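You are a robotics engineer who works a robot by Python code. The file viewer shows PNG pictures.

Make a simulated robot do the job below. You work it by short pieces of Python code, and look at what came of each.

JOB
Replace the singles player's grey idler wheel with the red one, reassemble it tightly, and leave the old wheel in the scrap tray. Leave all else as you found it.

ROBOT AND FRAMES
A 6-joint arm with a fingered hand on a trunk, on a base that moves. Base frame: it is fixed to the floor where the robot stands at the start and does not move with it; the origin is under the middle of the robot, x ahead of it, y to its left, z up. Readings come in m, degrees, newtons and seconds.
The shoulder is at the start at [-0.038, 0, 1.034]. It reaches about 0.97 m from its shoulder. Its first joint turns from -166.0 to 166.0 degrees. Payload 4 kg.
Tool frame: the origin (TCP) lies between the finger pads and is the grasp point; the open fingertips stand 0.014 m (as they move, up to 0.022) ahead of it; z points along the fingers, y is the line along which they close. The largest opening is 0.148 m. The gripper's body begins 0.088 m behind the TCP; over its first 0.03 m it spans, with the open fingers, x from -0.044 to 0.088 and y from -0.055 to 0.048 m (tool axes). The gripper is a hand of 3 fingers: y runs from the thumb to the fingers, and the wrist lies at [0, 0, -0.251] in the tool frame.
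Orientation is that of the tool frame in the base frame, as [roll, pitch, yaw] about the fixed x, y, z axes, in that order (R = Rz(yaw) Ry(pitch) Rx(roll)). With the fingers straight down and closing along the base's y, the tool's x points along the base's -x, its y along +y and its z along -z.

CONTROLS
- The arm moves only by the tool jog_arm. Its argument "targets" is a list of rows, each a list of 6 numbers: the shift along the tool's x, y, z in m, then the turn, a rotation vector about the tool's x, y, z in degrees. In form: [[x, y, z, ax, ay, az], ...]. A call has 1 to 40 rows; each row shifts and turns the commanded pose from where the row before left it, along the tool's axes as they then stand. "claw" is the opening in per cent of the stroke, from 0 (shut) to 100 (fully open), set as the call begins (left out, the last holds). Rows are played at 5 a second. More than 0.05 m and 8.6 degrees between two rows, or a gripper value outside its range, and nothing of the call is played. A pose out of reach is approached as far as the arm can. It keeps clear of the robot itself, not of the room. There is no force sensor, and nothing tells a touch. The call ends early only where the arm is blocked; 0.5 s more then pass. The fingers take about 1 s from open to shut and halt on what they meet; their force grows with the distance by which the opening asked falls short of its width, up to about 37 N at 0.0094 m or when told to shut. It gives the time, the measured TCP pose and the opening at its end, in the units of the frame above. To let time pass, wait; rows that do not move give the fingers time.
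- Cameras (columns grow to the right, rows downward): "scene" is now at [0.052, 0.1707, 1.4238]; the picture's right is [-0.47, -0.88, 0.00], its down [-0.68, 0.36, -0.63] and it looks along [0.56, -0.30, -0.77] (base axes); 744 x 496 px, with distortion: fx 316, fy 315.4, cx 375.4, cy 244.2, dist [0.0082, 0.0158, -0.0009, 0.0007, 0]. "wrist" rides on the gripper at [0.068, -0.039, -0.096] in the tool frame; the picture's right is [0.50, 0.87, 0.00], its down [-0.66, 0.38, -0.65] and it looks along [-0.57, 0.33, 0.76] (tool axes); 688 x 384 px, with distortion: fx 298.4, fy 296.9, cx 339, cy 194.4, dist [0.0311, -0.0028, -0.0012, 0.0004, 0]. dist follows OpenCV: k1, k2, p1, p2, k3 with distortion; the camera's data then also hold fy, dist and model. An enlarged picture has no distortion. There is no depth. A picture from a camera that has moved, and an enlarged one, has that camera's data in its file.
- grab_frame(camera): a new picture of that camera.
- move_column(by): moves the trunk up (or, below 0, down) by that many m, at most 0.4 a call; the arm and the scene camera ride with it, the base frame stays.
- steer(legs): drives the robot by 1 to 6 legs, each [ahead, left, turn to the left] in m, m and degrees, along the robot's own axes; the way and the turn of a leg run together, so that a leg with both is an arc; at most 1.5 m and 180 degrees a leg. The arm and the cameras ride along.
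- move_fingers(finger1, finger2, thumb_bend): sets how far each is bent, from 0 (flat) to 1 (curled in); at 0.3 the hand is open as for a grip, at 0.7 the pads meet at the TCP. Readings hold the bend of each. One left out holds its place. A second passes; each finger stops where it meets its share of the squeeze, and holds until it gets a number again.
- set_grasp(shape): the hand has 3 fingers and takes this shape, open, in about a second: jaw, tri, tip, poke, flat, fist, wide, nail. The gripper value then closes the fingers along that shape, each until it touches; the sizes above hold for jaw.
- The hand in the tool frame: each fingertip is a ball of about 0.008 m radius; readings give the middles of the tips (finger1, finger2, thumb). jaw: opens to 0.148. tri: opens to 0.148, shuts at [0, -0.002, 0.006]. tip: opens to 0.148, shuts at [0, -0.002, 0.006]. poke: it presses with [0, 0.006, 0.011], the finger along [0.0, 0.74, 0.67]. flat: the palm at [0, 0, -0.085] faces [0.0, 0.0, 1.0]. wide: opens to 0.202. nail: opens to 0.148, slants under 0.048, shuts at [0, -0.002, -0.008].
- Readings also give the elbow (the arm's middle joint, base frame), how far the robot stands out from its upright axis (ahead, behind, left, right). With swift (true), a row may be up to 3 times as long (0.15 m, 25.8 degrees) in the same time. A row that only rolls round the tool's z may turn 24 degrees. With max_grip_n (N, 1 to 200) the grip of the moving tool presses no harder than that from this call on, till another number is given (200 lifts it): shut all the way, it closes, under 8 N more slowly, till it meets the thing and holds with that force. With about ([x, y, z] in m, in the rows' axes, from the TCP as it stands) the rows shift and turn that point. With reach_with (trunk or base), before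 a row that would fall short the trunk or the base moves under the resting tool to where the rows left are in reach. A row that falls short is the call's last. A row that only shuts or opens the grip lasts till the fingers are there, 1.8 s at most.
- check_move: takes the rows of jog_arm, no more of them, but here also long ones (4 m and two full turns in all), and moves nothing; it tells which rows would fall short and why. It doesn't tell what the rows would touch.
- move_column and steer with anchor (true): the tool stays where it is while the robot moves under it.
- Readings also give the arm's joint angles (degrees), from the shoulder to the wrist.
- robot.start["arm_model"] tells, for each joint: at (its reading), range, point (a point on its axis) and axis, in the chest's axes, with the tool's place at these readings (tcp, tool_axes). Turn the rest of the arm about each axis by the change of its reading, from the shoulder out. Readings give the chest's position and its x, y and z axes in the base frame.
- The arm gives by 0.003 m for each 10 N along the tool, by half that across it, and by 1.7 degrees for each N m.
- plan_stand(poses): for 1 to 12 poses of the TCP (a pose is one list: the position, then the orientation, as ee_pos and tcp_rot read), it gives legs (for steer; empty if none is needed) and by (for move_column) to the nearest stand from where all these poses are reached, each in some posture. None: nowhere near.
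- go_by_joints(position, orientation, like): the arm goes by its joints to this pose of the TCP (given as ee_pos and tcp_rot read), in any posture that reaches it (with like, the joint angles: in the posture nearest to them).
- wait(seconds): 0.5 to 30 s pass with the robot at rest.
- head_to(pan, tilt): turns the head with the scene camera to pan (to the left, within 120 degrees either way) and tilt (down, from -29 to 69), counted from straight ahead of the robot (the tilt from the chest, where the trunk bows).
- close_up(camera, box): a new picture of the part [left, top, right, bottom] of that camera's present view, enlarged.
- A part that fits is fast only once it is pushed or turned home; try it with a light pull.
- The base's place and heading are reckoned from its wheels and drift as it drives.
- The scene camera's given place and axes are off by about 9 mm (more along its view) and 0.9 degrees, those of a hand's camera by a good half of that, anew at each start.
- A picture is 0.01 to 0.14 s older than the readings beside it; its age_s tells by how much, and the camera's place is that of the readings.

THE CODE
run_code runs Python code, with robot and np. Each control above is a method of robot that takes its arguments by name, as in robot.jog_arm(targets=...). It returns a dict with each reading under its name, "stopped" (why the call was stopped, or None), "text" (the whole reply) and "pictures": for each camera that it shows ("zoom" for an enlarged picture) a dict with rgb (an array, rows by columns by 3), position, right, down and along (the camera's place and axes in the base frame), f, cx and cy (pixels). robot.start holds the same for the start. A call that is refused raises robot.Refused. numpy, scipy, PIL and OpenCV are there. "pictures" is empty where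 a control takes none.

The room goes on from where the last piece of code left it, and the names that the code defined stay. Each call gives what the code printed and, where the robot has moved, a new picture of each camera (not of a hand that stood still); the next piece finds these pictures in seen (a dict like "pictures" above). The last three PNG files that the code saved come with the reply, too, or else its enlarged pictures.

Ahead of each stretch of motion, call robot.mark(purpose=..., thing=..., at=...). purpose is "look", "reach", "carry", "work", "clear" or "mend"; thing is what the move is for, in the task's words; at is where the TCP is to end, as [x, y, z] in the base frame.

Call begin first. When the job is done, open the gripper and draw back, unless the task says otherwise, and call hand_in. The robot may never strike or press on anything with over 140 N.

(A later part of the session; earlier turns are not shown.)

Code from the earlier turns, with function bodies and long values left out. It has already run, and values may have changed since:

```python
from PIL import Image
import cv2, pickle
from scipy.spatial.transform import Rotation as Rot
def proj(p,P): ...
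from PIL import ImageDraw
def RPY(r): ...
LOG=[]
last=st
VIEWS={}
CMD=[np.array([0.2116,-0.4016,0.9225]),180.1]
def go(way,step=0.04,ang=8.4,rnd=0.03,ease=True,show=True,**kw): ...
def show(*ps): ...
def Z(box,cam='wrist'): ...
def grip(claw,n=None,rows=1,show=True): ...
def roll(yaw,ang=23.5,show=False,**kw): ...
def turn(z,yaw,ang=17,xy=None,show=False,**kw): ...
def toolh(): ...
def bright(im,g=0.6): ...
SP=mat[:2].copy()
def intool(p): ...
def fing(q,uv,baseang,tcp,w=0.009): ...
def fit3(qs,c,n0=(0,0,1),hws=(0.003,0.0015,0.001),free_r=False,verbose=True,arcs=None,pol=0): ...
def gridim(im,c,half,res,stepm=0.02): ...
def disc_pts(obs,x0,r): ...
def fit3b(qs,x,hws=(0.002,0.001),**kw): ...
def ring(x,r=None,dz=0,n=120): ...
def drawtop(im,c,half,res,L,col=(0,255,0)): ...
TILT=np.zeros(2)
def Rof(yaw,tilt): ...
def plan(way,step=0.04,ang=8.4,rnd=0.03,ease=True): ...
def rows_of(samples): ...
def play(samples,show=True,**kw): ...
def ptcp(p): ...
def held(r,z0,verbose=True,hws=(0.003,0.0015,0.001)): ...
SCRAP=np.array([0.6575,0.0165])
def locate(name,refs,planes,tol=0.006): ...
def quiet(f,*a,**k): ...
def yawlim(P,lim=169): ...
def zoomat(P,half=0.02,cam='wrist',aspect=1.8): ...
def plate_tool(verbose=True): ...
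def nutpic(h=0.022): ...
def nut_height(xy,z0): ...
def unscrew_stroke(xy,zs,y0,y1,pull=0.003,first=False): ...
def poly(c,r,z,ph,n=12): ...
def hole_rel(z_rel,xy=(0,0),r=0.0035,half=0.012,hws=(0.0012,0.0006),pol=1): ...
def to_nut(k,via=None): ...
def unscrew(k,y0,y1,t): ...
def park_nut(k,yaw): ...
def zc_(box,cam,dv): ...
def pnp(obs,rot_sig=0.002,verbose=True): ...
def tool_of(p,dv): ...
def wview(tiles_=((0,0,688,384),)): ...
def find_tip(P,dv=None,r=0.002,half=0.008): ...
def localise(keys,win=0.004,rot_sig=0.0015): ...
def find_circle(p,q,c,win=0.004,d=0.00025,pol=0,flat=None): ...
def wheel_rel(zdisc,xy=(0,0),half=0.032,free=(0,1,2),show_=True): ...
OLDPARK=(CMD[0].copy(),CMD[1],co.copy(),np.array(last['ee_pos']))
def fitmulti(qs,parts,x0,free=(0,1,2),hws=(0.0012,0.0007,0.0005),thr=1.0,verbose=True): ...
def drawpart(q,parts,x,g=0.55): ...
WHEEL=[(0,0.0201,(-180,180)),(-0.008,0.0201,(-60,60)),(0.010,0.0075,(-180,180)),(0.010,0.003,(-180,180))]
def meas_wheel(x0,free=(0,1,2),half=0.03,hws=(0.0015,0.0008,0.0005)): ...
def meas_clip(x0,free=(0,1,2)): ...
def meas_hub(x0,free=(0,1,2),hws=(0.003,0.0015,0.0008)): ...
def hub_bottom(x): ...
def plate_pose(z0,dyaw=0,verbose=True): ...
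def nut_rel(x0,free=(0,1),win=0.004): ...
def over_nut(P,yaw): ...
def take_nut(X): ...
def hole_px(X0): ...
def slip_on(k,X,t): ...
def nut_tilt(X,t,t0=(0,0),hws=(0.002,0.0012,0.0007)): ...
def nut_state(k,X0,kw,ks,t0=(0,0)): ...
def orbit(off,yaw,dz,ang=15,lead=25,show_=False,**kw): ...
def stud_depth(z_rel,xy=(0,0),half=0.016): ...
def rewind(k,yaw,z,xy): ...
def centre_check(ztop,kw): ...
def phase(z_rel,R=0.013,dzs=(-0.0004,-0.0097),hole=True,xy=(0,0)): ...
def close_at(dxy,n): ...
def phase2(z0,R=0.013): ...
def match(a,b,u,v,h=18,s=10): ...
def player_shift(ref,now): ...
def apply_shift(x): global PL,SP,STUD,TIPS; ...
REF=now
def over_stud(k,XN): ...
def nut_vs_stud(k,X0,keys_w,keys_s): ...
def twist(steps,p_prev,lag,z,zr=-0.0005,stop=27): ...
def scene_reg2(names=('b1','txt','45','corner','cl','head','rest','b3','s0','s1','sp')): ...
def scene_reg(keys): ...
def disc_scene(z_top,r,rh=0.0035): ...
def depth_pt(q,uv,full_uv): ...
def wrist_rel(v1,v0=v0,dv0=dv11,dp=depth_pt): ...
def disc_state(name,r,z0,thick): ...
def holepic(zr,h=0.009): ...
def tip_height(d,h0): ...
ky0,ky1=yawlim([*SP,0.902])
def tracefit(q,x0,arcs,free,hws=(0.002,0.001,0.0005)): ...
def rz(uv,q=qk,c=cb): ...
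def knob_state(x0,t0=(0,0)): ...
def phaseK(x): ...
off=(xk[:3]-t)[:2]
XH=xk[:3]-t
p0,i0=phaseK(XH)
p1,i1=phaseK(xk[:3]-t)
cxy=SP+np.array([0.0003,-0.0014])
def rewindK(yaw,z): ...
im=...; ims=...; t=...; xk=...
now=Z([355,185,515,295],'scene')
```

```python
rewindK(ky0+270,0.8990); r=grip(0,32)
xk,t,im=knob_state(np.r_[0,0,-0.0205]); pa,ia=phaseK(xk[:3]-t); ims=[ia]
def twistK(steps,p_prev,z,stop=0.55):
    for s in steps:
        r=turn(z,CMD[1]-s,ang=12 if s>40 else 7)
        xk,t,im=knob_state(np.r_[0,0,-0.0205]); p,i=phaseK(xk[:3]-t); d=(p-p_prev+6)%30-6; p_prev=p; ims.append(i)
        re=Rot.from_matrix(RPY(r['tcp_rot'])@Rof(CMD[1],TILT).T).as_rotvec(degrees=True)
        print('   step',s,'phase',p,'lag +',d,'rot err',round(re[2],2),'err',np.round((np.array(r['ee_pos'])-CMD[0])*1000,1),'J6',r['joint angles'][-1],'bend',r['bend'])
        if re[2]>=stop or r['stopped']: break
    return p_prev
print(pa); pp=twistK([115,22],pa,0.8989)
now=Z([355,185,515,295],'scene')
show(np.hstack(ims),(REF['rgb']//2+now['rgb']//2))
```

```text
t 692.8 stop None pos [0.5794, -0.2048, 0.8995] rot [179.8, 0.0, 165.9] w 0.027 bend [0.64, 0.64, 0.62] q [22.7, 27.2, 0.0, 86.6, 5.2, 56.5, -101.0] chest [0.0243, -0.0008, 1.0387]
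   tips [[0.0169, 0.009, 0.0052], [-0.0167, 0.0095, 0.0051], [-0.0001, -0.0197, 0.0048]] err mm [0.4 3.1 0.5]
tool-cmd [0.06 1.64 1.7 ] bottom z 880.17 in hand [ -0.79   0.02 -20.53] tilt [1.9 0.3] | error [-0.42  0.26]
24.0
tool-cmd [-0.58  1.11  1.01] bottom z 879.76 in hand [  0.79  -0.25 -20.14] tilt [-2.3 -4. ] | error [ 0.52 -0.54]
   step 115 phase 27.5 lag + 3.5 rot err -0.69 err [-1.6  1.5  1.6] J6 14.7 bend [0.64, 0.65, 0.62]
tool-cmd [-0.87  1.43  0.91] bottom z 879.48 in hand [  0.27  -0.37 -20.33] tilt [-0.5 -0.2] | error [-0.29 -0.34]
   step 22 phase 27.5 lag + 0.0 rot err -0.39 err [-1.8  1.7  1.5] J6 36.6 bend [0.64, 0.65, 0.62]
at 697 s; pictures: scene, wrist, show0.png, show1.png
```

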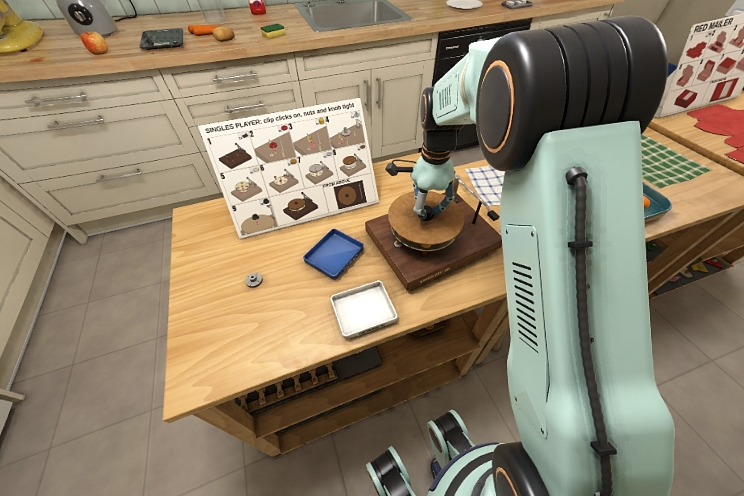

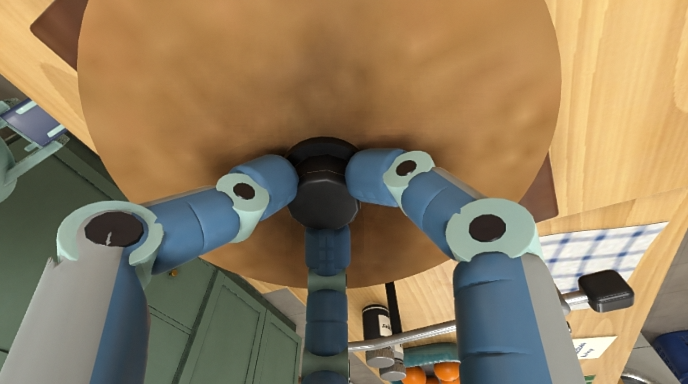

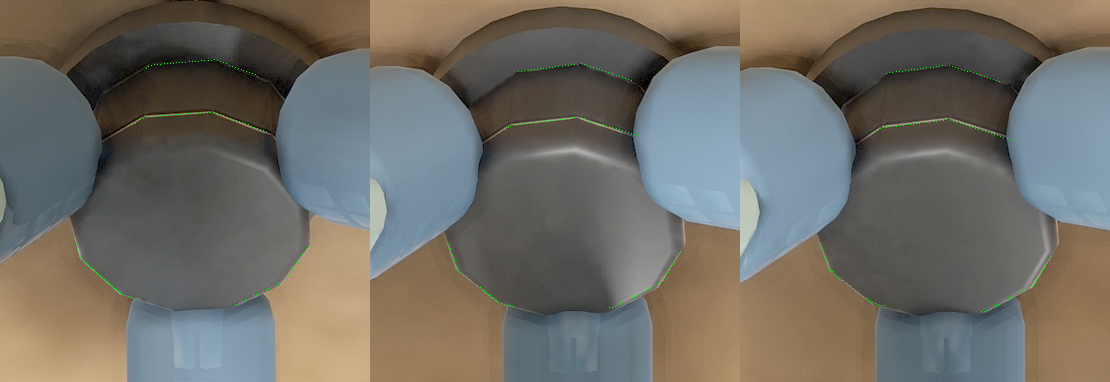

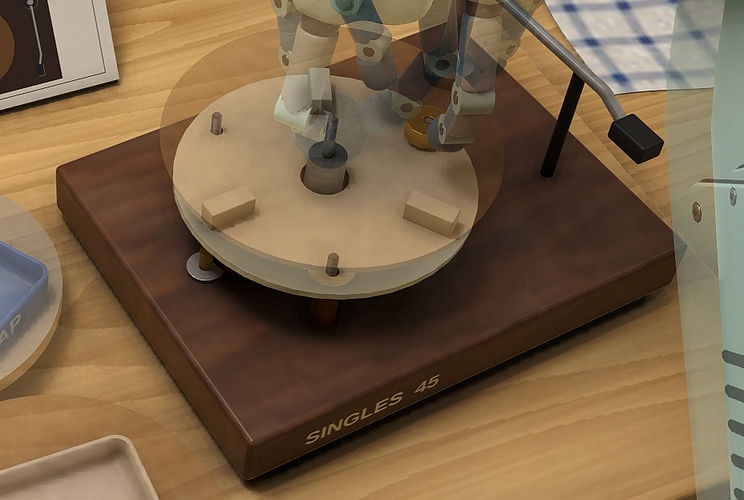

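```python
def twistK(steps,p_prev,z,stop=0.35,lag=0,maxlag=25):
    for s in steps:
        r=turn(z,CMD[1]-s,ang=12 if s>40 else 8)
        xk,t,im=quiet(knob_state,np.r_[0,0,-0.0205]); p,i=phaseK(xk[:3]-t); d=(p-p_prev+6)%30-6; p_prev=p; ims.append(i); lag+=d
        re=Rot.from_matrix(RPY(r['tcp_rot'])@Rof(CMD[1],TILT).T).as_rotvec(degrees=True)
        print('   step',s,'z',round(xk[2]*1000,2),'phase',p,'lag',lag,'rot err',round(re[2],2),'err',np.round((np.array(r['ee_pos'])-CMD[0])*1000,1),'J6',r['joint angles'][-1],'bend',r['bend'])
        if re[2]>=stop or lag>=maxlag or r['stopped']: break
    return p_prev,lag
ims=[]; pp,lag=twistK([22,22,22,22],pp,0.8989)
now=Z([355,185,515,295],'scene')
show(np.hstack(ims),(REF['rgb']//2+now['rgb']//2))
```

```text
step 22 z 879.39 phase 1.0 lag 3.5 rot err -0.19 err [-0.5  1.2 -0.8] J6 58.2 bend [0.64, 0.65, 0.62]
   step 22 z 879.42 phase 9.0 lag 11.5 rot err 0.01 err [-0.1  1.7 -1.4] J6 80.2 bend [0.64, 0.65, 0.62]
   step 22 z 879.38 phase 20.0 lag 22.5 rot err 0.41 err [-0.3  1.   0. ] J6 101.7 bend [0.65, 0.65, 0.62]
at 701 s; pictures: scene, wrist, show0.png, show1.png
```

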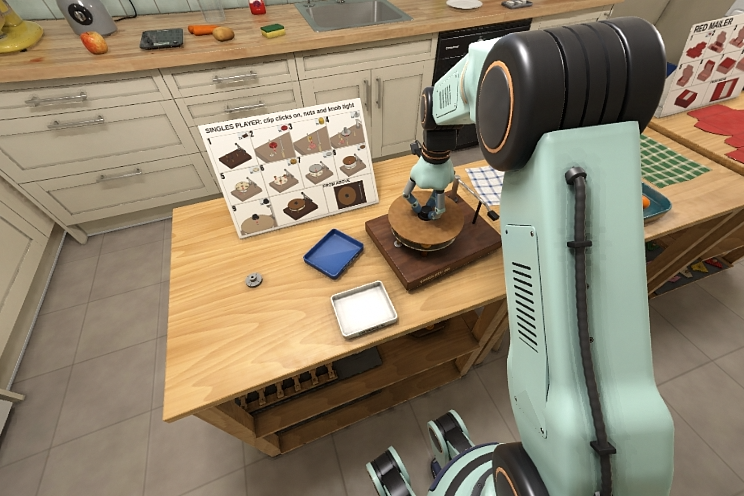

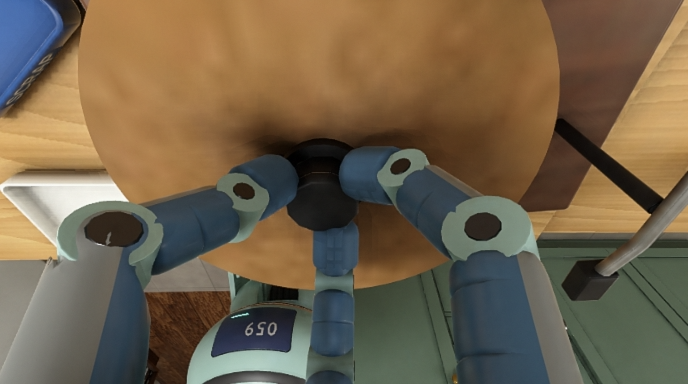

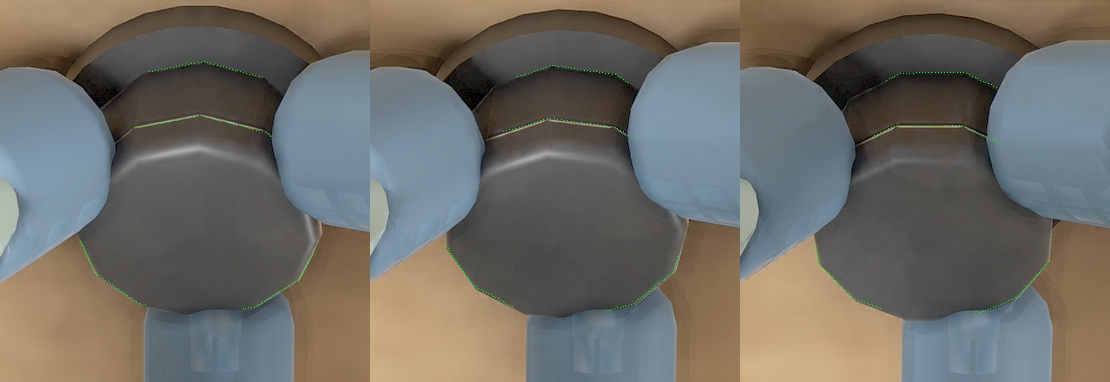

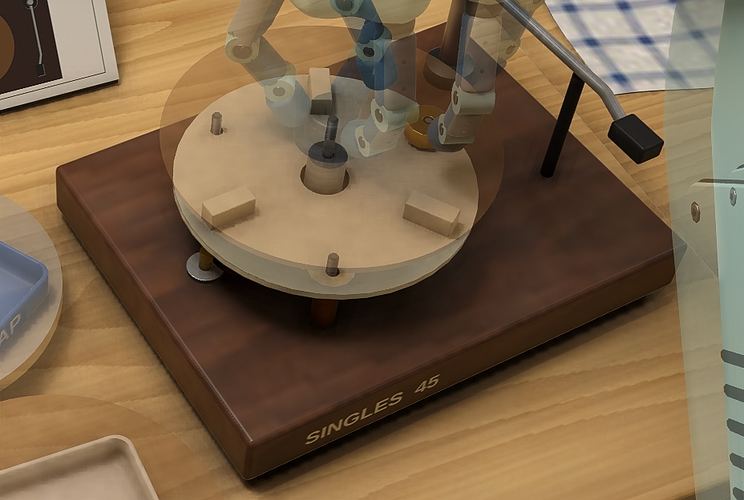

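```python
ims=[ims[-1]]; pp,lag=twistK([14],pp,0.8992,lag=lag)
now=Z([355,185,515,295],'scene')
show(np.hstack(ims),(REF['rgb']//2+now['rgb']//2))
```

```text
step 14 z 879.25 phase 21.5 lag 24.0 rot err 0.61 err [-0.5  0.8  0. ] J6 115.2 bend [0.65, 0.65, 0.62]
at 702 s; pictures: scene, wrist, show0.png, show1.png
```

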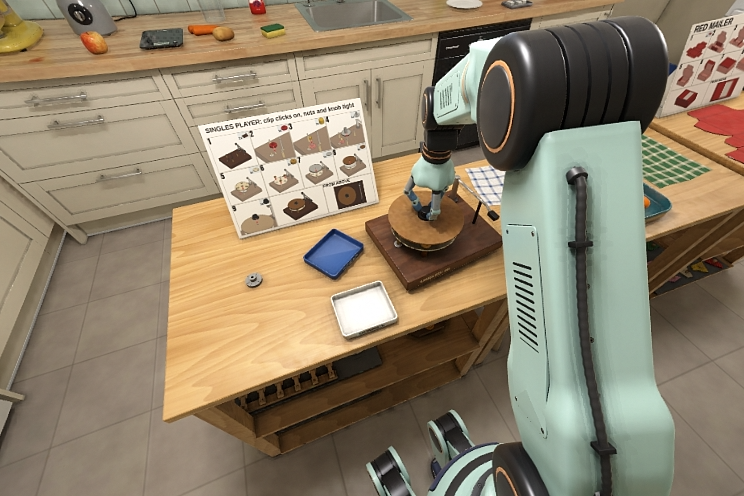

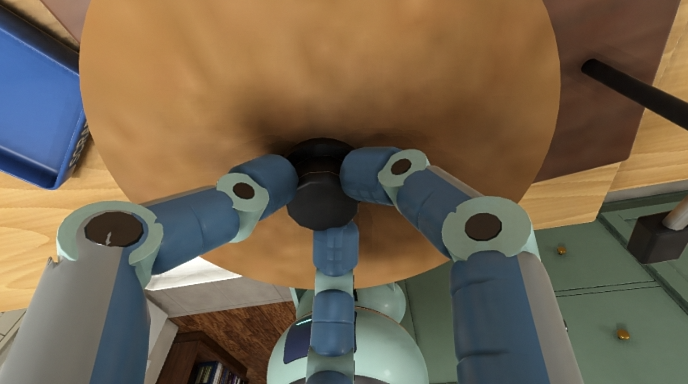

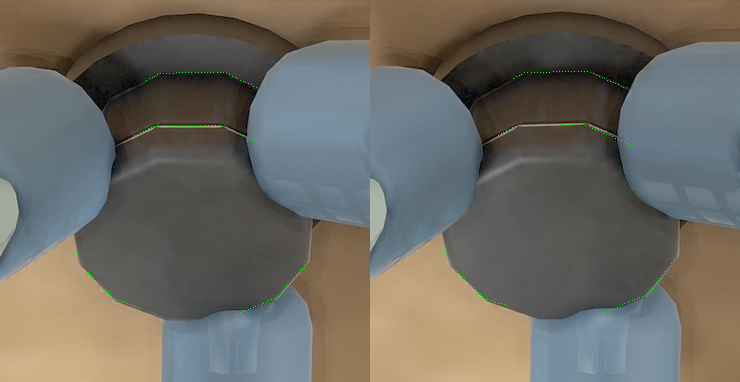

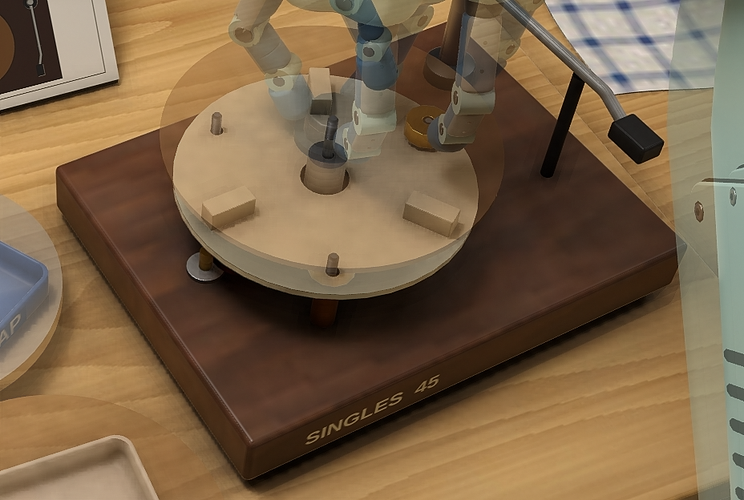

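```python
print([(round(L['cmd'][3]),round((L['tcp_rot'][2]-L['cmd'][3]+180)%360-180,2)) for L in LOG[:14] if 'cmd' in L and 'tcp_rot' in L])
print(OLDPARK,SCRAP)
robot.mark(purpose='clear',thing='knob',at=[float(cxy[0]),float(cxy[1]),0.94])
grip(34,show=False); pk1=nutpic(0.03)
go([(*cxy,0.92,CMD[1])],step=0.012,ease=False,show=False)
robot.mark(purpose='reach',thing='old grey idler wheel',at=[0.676,0.231,0.785])
go([(cxy[0]+0.003,cxy[1]+0.012,0.955,CMD[1]+5),(0.63,0.0,0.945,10),(0.676,0.230,0.88,55),(0.676,0.230,0.812,60)],step=0.048,rnd=0.04,claw=22)
show(zoomat([0.676,0.231,0.772],0.03),Z([355,185,515,295],'scene'),bright(pk1['rgb'],0.7))
```

```text
[(100, np.float64(-0.2)), (10, np.float64(-0.1)), (-94, np.float64(0.2)), (-96, np.float64(0.2)), (-96, np.float64(0.2)), (-26, np.float64(0.1)), (232, np.float64(0.3)), (232, np.float64(0.3)), (-96, np.float64(-0.2)), (-96, np.float64(-0.1)), (225, np.float64(0.31)), (232, np.float64(-0.1)), (232, np.float64(-0.2))]
(array([0.675, 0.232, 0.786]), 158.0, array([ 0.0012, -0.0013, -0.0154,  0.0201]), array([0.6747, 0.2325, 0.7843])) [0.6575 0.0165]
t 707.8 stop None pos [0.6801, 0.232, 0.8119] rot [-179.9, 0.3, 59.3] w 0.0336 bend [0.62, 0.62, 0.61] q [-20.7, 50.4, 0.0, 56.6, -4.2, 63.3, 53.1] chest [0.0236, -0.0003, 1.0396]
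   err mm [ 4.1  2.  -0.1] rot err [-0.21  0.24 -0.7 ]
at 708 s; pictures: scene, wrist, show0.png, show1.png, show2.png
```

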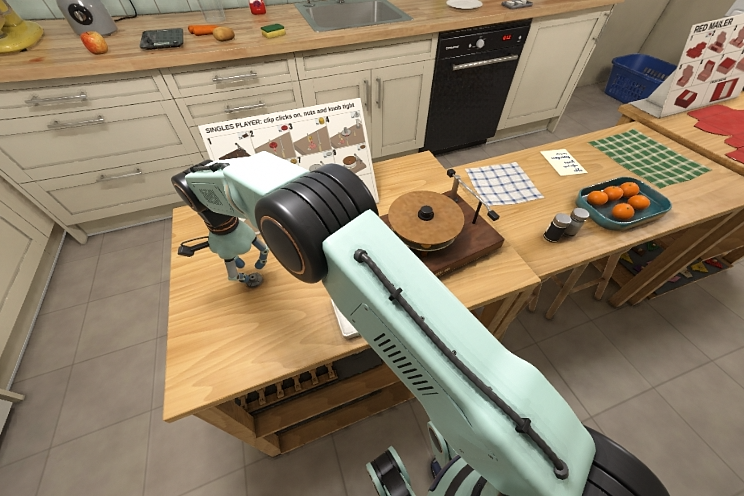

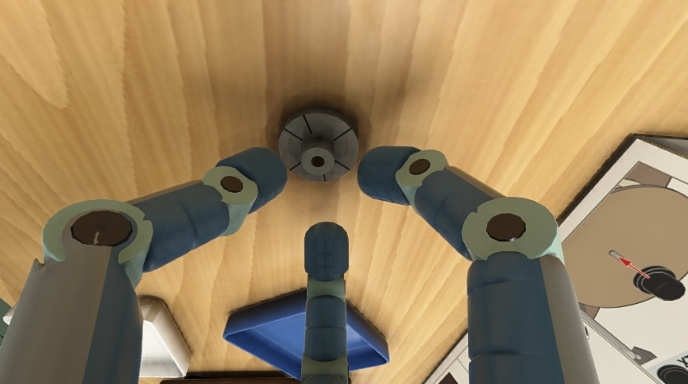

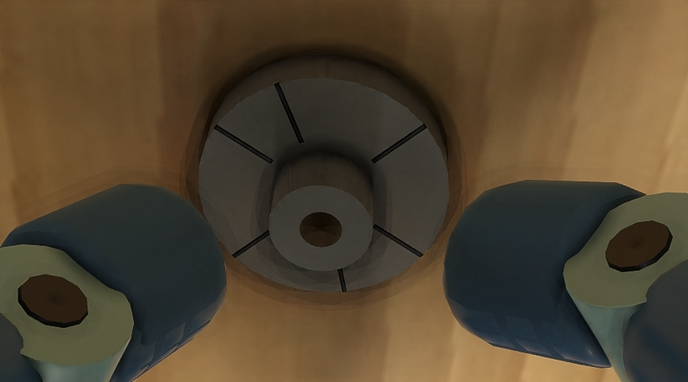

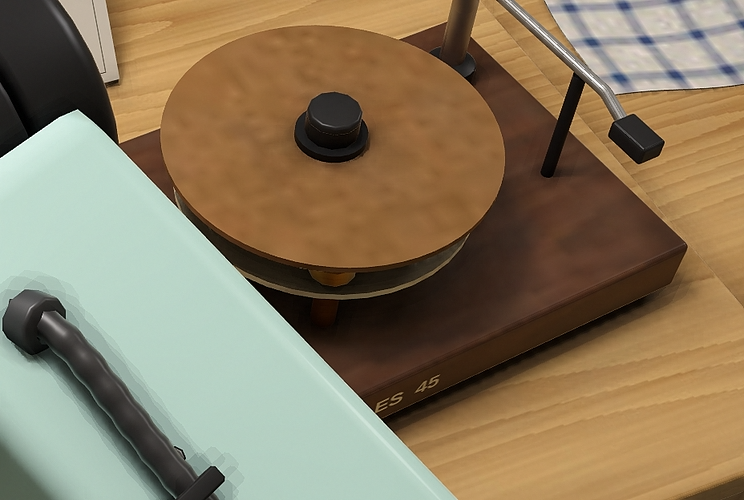

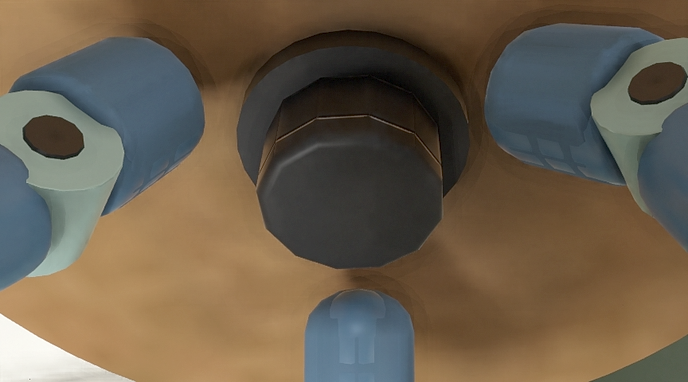

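```python
print(WHEEL)
xw,i0=meas_wheel(np.r_[-0.002,0.0,-0.0415,0,0],hws=(0.003,0.0015,0.0008,0.0005))
assert abs(xw[2]+0.0415)<0.003 and np.linalg.norm(xw[:2])<0.006
tg=CMD[0]+xw[:3]+[0,0,0.0146]
go([(tg[0],tg[1],tg[2]+0.014,CMD[1]),(*tg,CMD[1])],step=0.009,rnd=0.004)
xw1,i1=meas_wheel(np.r_[0,0,-0.0146,0,0],hws=(0.002,0.001,0.0005))
r=grip(0,8)
xw2,i2=meas_wheel(xw1,hws=(0.002,0.001,0.0005))
show(i0,i1,i2)
```

```text
[(0, 0.0201, (-180, 180)), (-0.008, 0.0201, (-60, 60)), (0.01, 0.0075, (-180, 180)), (0.01, 0.003, (-180, 180))]
part [ -3.76  -1.1  -42.94] tilt [0. 0.] n 331 med 0.14
t 709.3 stop None pos [0.6751, 0.2315, 0.7835] rot [-179.9, 0.3, 59.3] w 0.0336 bend [0.62, 0.62, 0.61] q [-20.6, 51.8, 0.0, 58.8, -4.3, 59.7, 53.3] chest [0.0236, -0.0002, 1.0396]
   err mm [ 2.9  2.6 -0.2] rot err [-0.21  0.24 -0.7 ]
part [  0.8    0.04 -15.35] tilt [0. 0.] n 311 med 0.142
t 710.9 stop None pos [0.675, 0.2315, 0.7839] rot [-179.9, 0.2, 59.3] w 0.0107 bend [0.66, 0.67, 0.68] q [-20.6, 51.7, 0.0, 58.9, -4.3, 59.7, 53.3] chest [0.0235, -0.0003, 1.0396]
   tips [[0.0127, 0.0079, 0.005], [-0.011, 0.0064, 0.0057], [0.0004, -0.0112, 0.0061]] err mm [2.8 2.6 0.2]
part [  0.86   1.05 -15.29] tilt [0. 0.] n 211 med 0.172
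at 711 s; pictures: scene, wrist, show0.png, show1.png, show2.png
```

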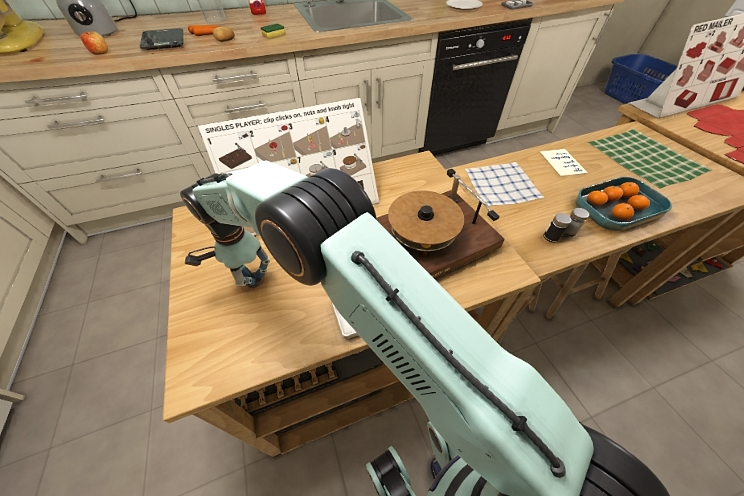

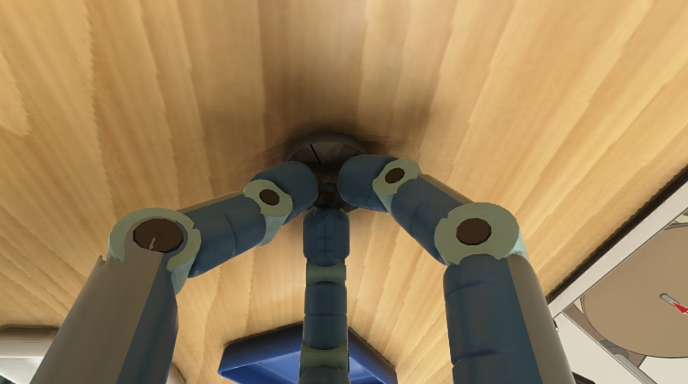

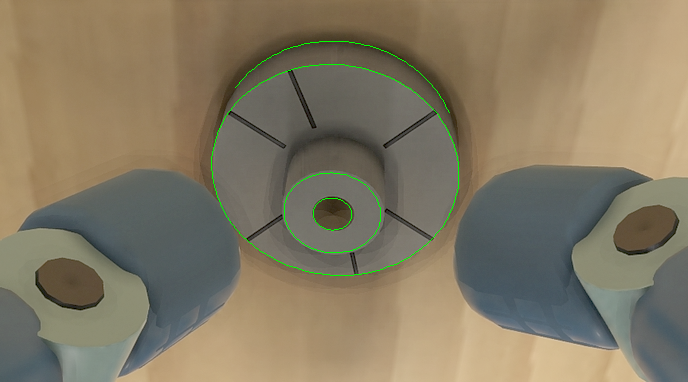

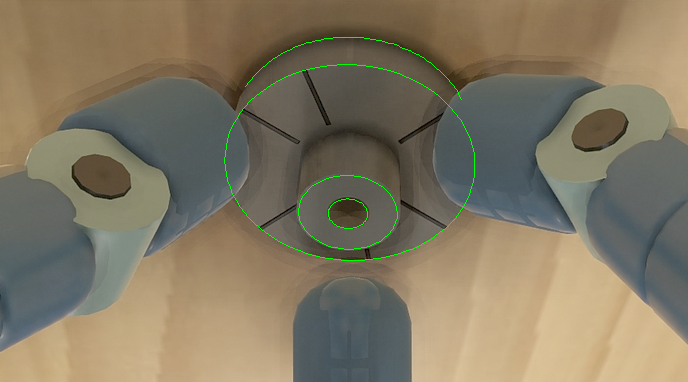

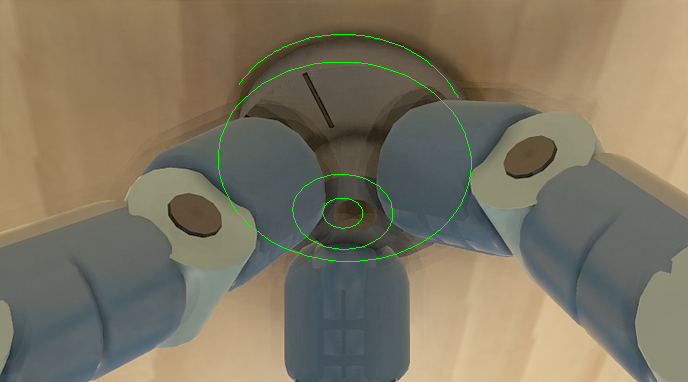

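```python
robot.mark(purpose='carry',thing='old grey idler wheel',at=[0.6575,0.0165,0.788])
go([(CMD[0][0],CMD[0][1],CMD[0][2]+0.012,CMD[1])],step=0.006)
xw3,i3=meas_wheel(np.r_[0,0,-0.0155,0,0],hws=(0.002,0.001,0.0005))
if xw3[2]>-0.0175 and last['gripper_width']>0.009:
    go([(CMD[0][0],CMD[0][1]-0.004,0.826,CMD[1]),(0.6565,0.015,0.826,50),(0.6565,0.015,0.797,50)],step=0.03,rnd=0.015)
    xw4,i4=meas_wheel(xw3,hws=(0.002,0.001,0.0005))
    show(i3,i4,Z([295,215,375,285],'scene'))
else: show(i3)
```

```text
t 711.7 stop None pos [0.6764, 0.2301, 0.7972] rot [-179.9, 0.2, 59.3] w 0.0107 bend [0.66, 0.68, 0.68] q [-20.6, 50.9, 0.0, 58.6, -4.3, 60.8, 53.2] chest [0.0236, -0.0002, 1.0396]
   err mm [4.2 1.2 1.5] rot err [-0.12  0.19 -0.7 ]
part [  0.8    0.95 -15.5 ] tilt [0. 0.] n 217 med 0.185
t 714.3 stop None pos [0.6578, 0.0167, 0.798] rot [180.0, 0.3, 49.7] w 0.0108 bend [0.66, 0.68, 0.68] q [-1.6, 40.5, 0.0, 78.4, -0.5, 50.5, 42.3] chest [0.0236, -0.0002, 1.0396]
   err mm [1.3 1.7 1. ] rot err [-0.23  0.19 -0.3 ]
part [  1.14   0.81 -15.8 ] tilt [0. 0.] n 210 med 0.2
at 714 s; pictures: scene, wrist, show0.png, show1.png, show2.png
```

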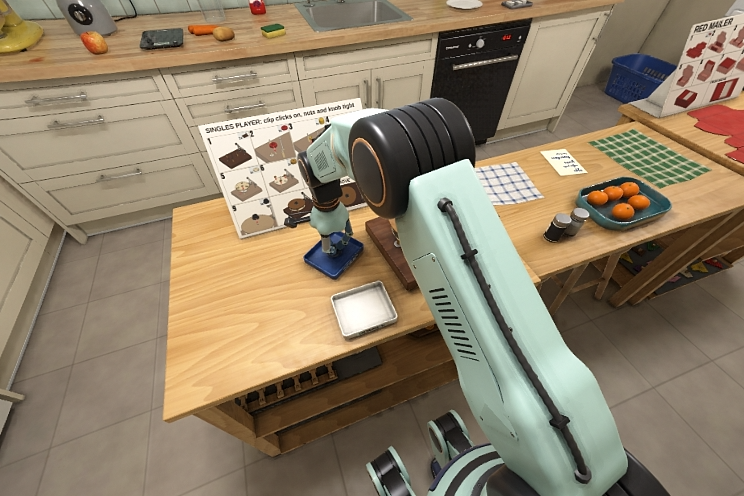

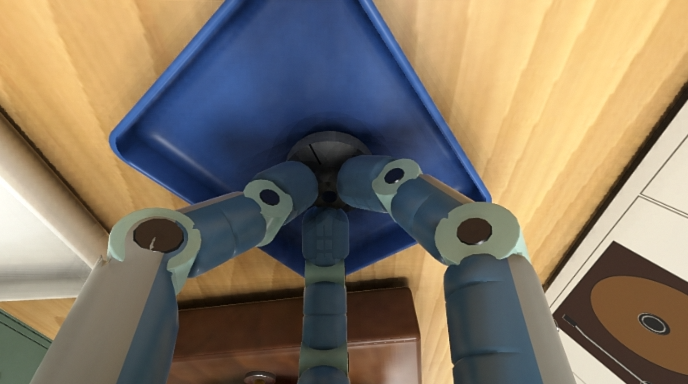

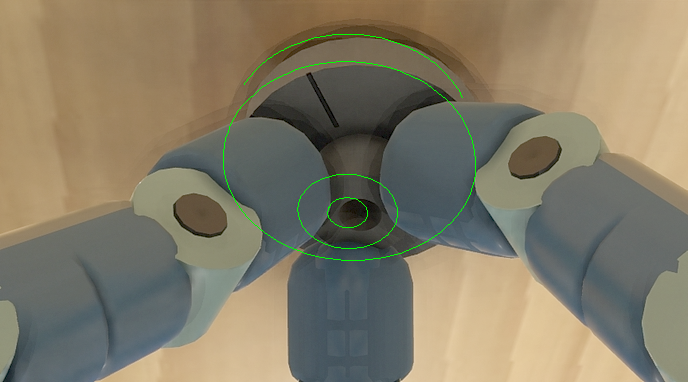

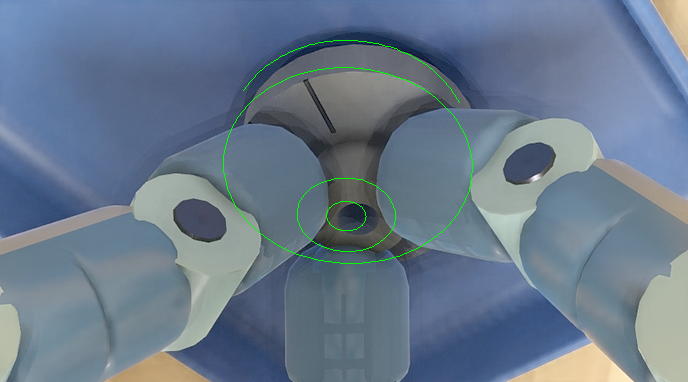

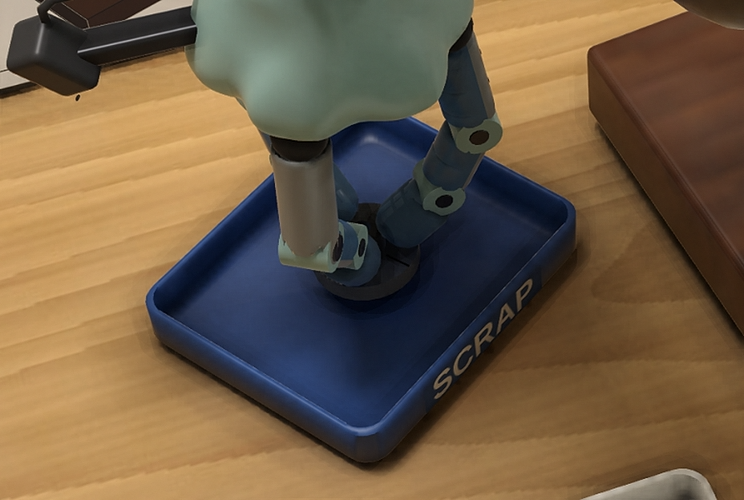

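```python
go([(CMD[0][0],CMD[0][1],0.7862,CMD[1])],step=0.004)
xw5,i5=meas_wheel(xw4,hws=(0.002,0.001,0.0005))
robot.mark(purpose='clear',thing='old grey idler wheel',at=[0.57,0.02,0.96])
grip(24,show=False)
xw6,i6=meas_wheel(np.r_[0,0,-0.015,0,0],hws=(0.002,0.001,0.0005))
go([(CMD[0][0],CMD[0][1],0.825,CMD[1])],step=0.02,ease=False,show=False)
go([(CMD[0][0]-0.003,CMD[0][1],0.89,CMD[1]),(0.57,0.02,0.96,CMD[1])],step=0.04,rnd=0.04,claw=100)
show(i6,Z([280,200,420,350],'scene'),robot.grab_frame(camera='wrist')['pictures']['wrist'])
```

```text
t 715.7 stop None pos [0.6593, 0.0172, 0.788] rot [179.9, 0.2, 49.7] w 0.0107 bend [0.67, 0.68, 0.68] q [-1.6, 41.4, 0.0, 78.5, -0.6, 49.5, 42.3] chest [0.0234, -0.0002, 1.0396]
   err mm [2.8 2.2 1.8] rot err [-0.22  0.05 -0.3 ]
part [  1.05   0.63 -14.94] tilt [0. 0.] n 202 med 0.217
part [  2.73   0.03 -13.33] tilt [0. 0.] n 331 med 0.143
t 719.5 stop None pos [0.5707, 0.0219, 0.9613] rot [179.9, 0.2, 49.7] w 0.1478 bend [0.3, 0.3, 0.3] q [-2.6, 15.8, 0.0, 93.7, -0.7, 59.9, 43.4] chest [0.0237, -0.0002, 1.0396]
   err mm [0.7 1.9 1.3] rot err [-0.22  0.05 -0.3 ]
at 719 s; pictures: scene, wrist, show0.png, show1.png, show2.png
```

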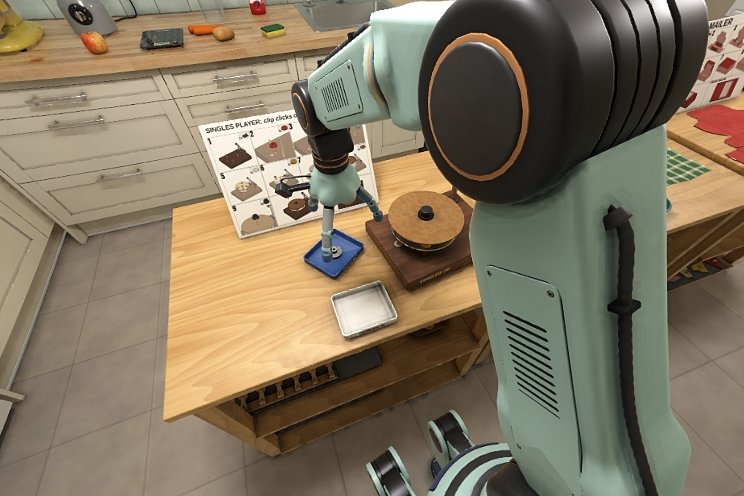

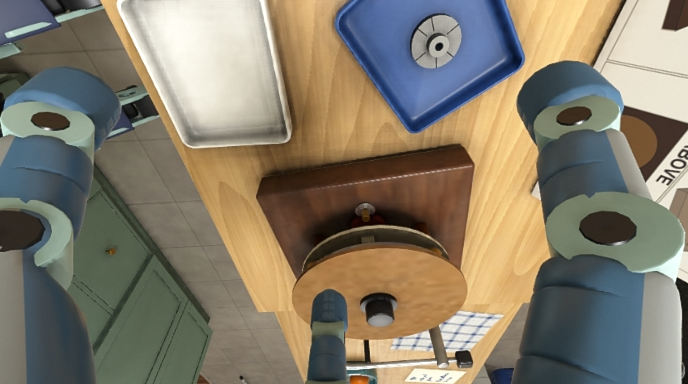

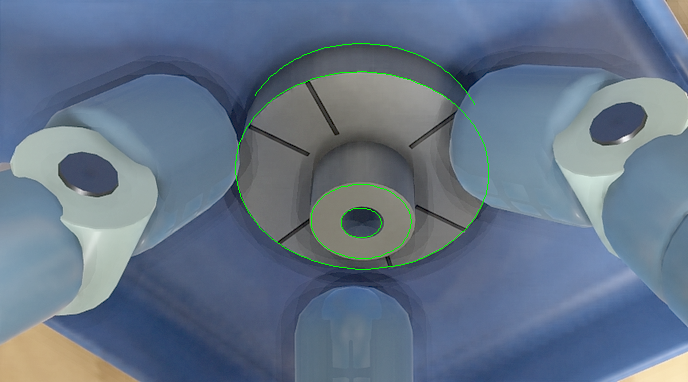

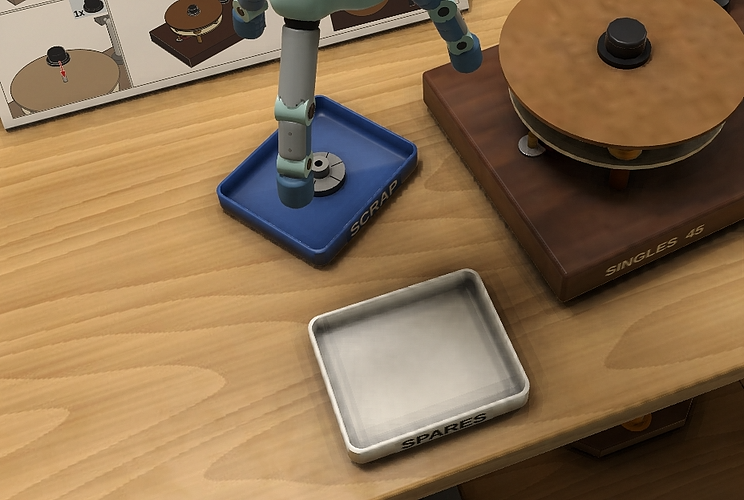

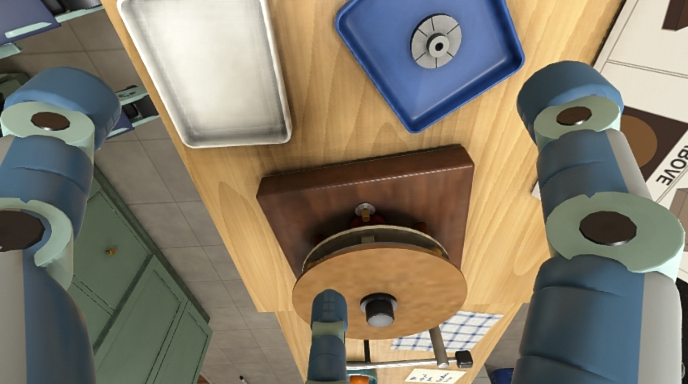

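```python
a=VIEWS['s1']['full']['rgb']; b=robot.grab_frame(camera='scene')['pictures']['scene']['rgb']
cr=lambda x:cv2.resize(x[90:420,150:520],None,fx=2,fy=2,interpolation=cv2.INTER_CUBIC)
show(np.hstack([cr(a),cr(b)]),bright(Z([290,185,480,290])['rgb'],0.6))
```

```text
at 719 s; pictures: show0.png, show1.png
```

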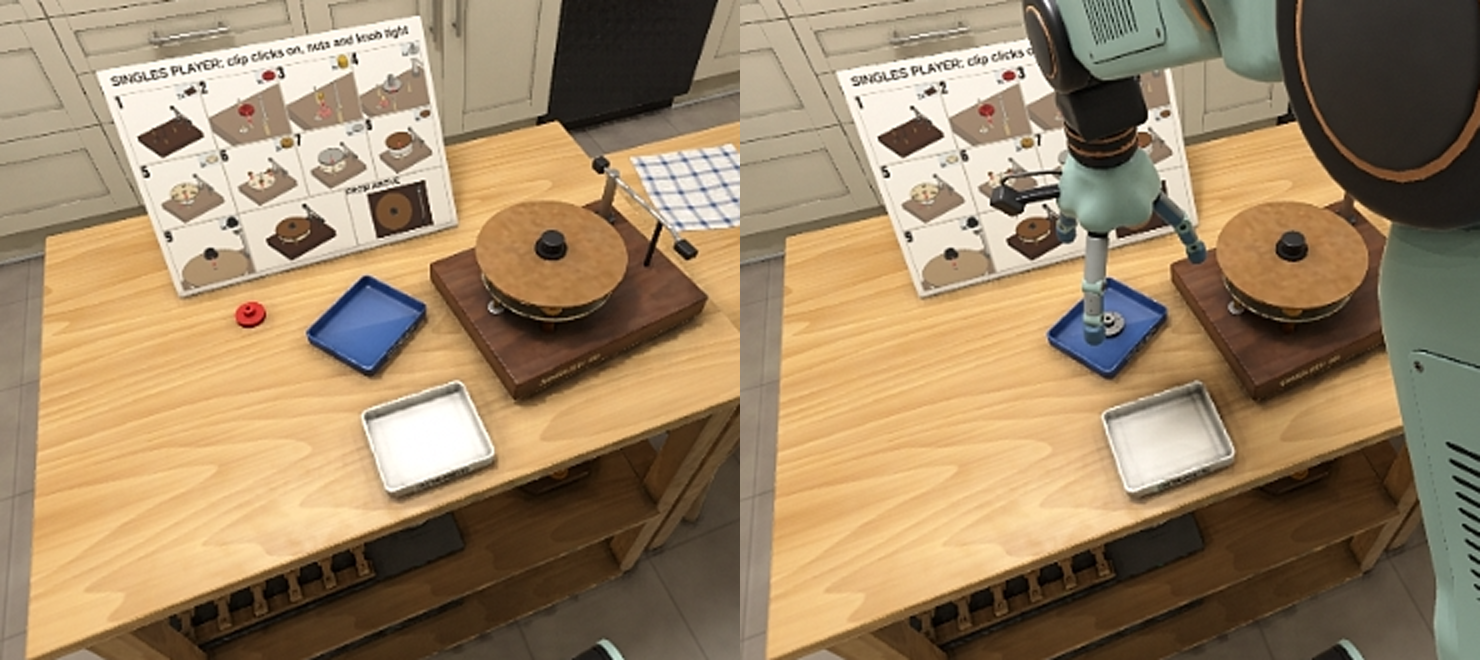

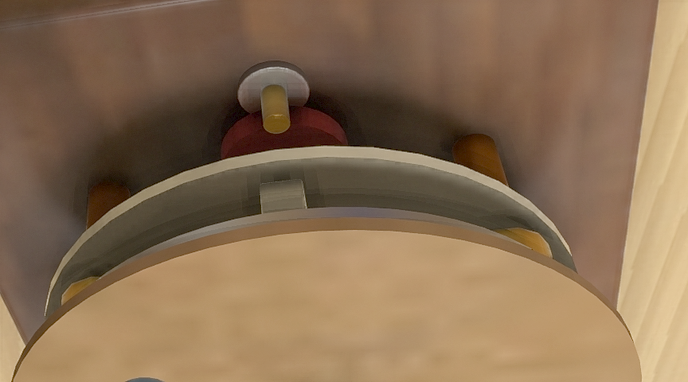

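Request:
hand_in()

```text
Handed in.
```

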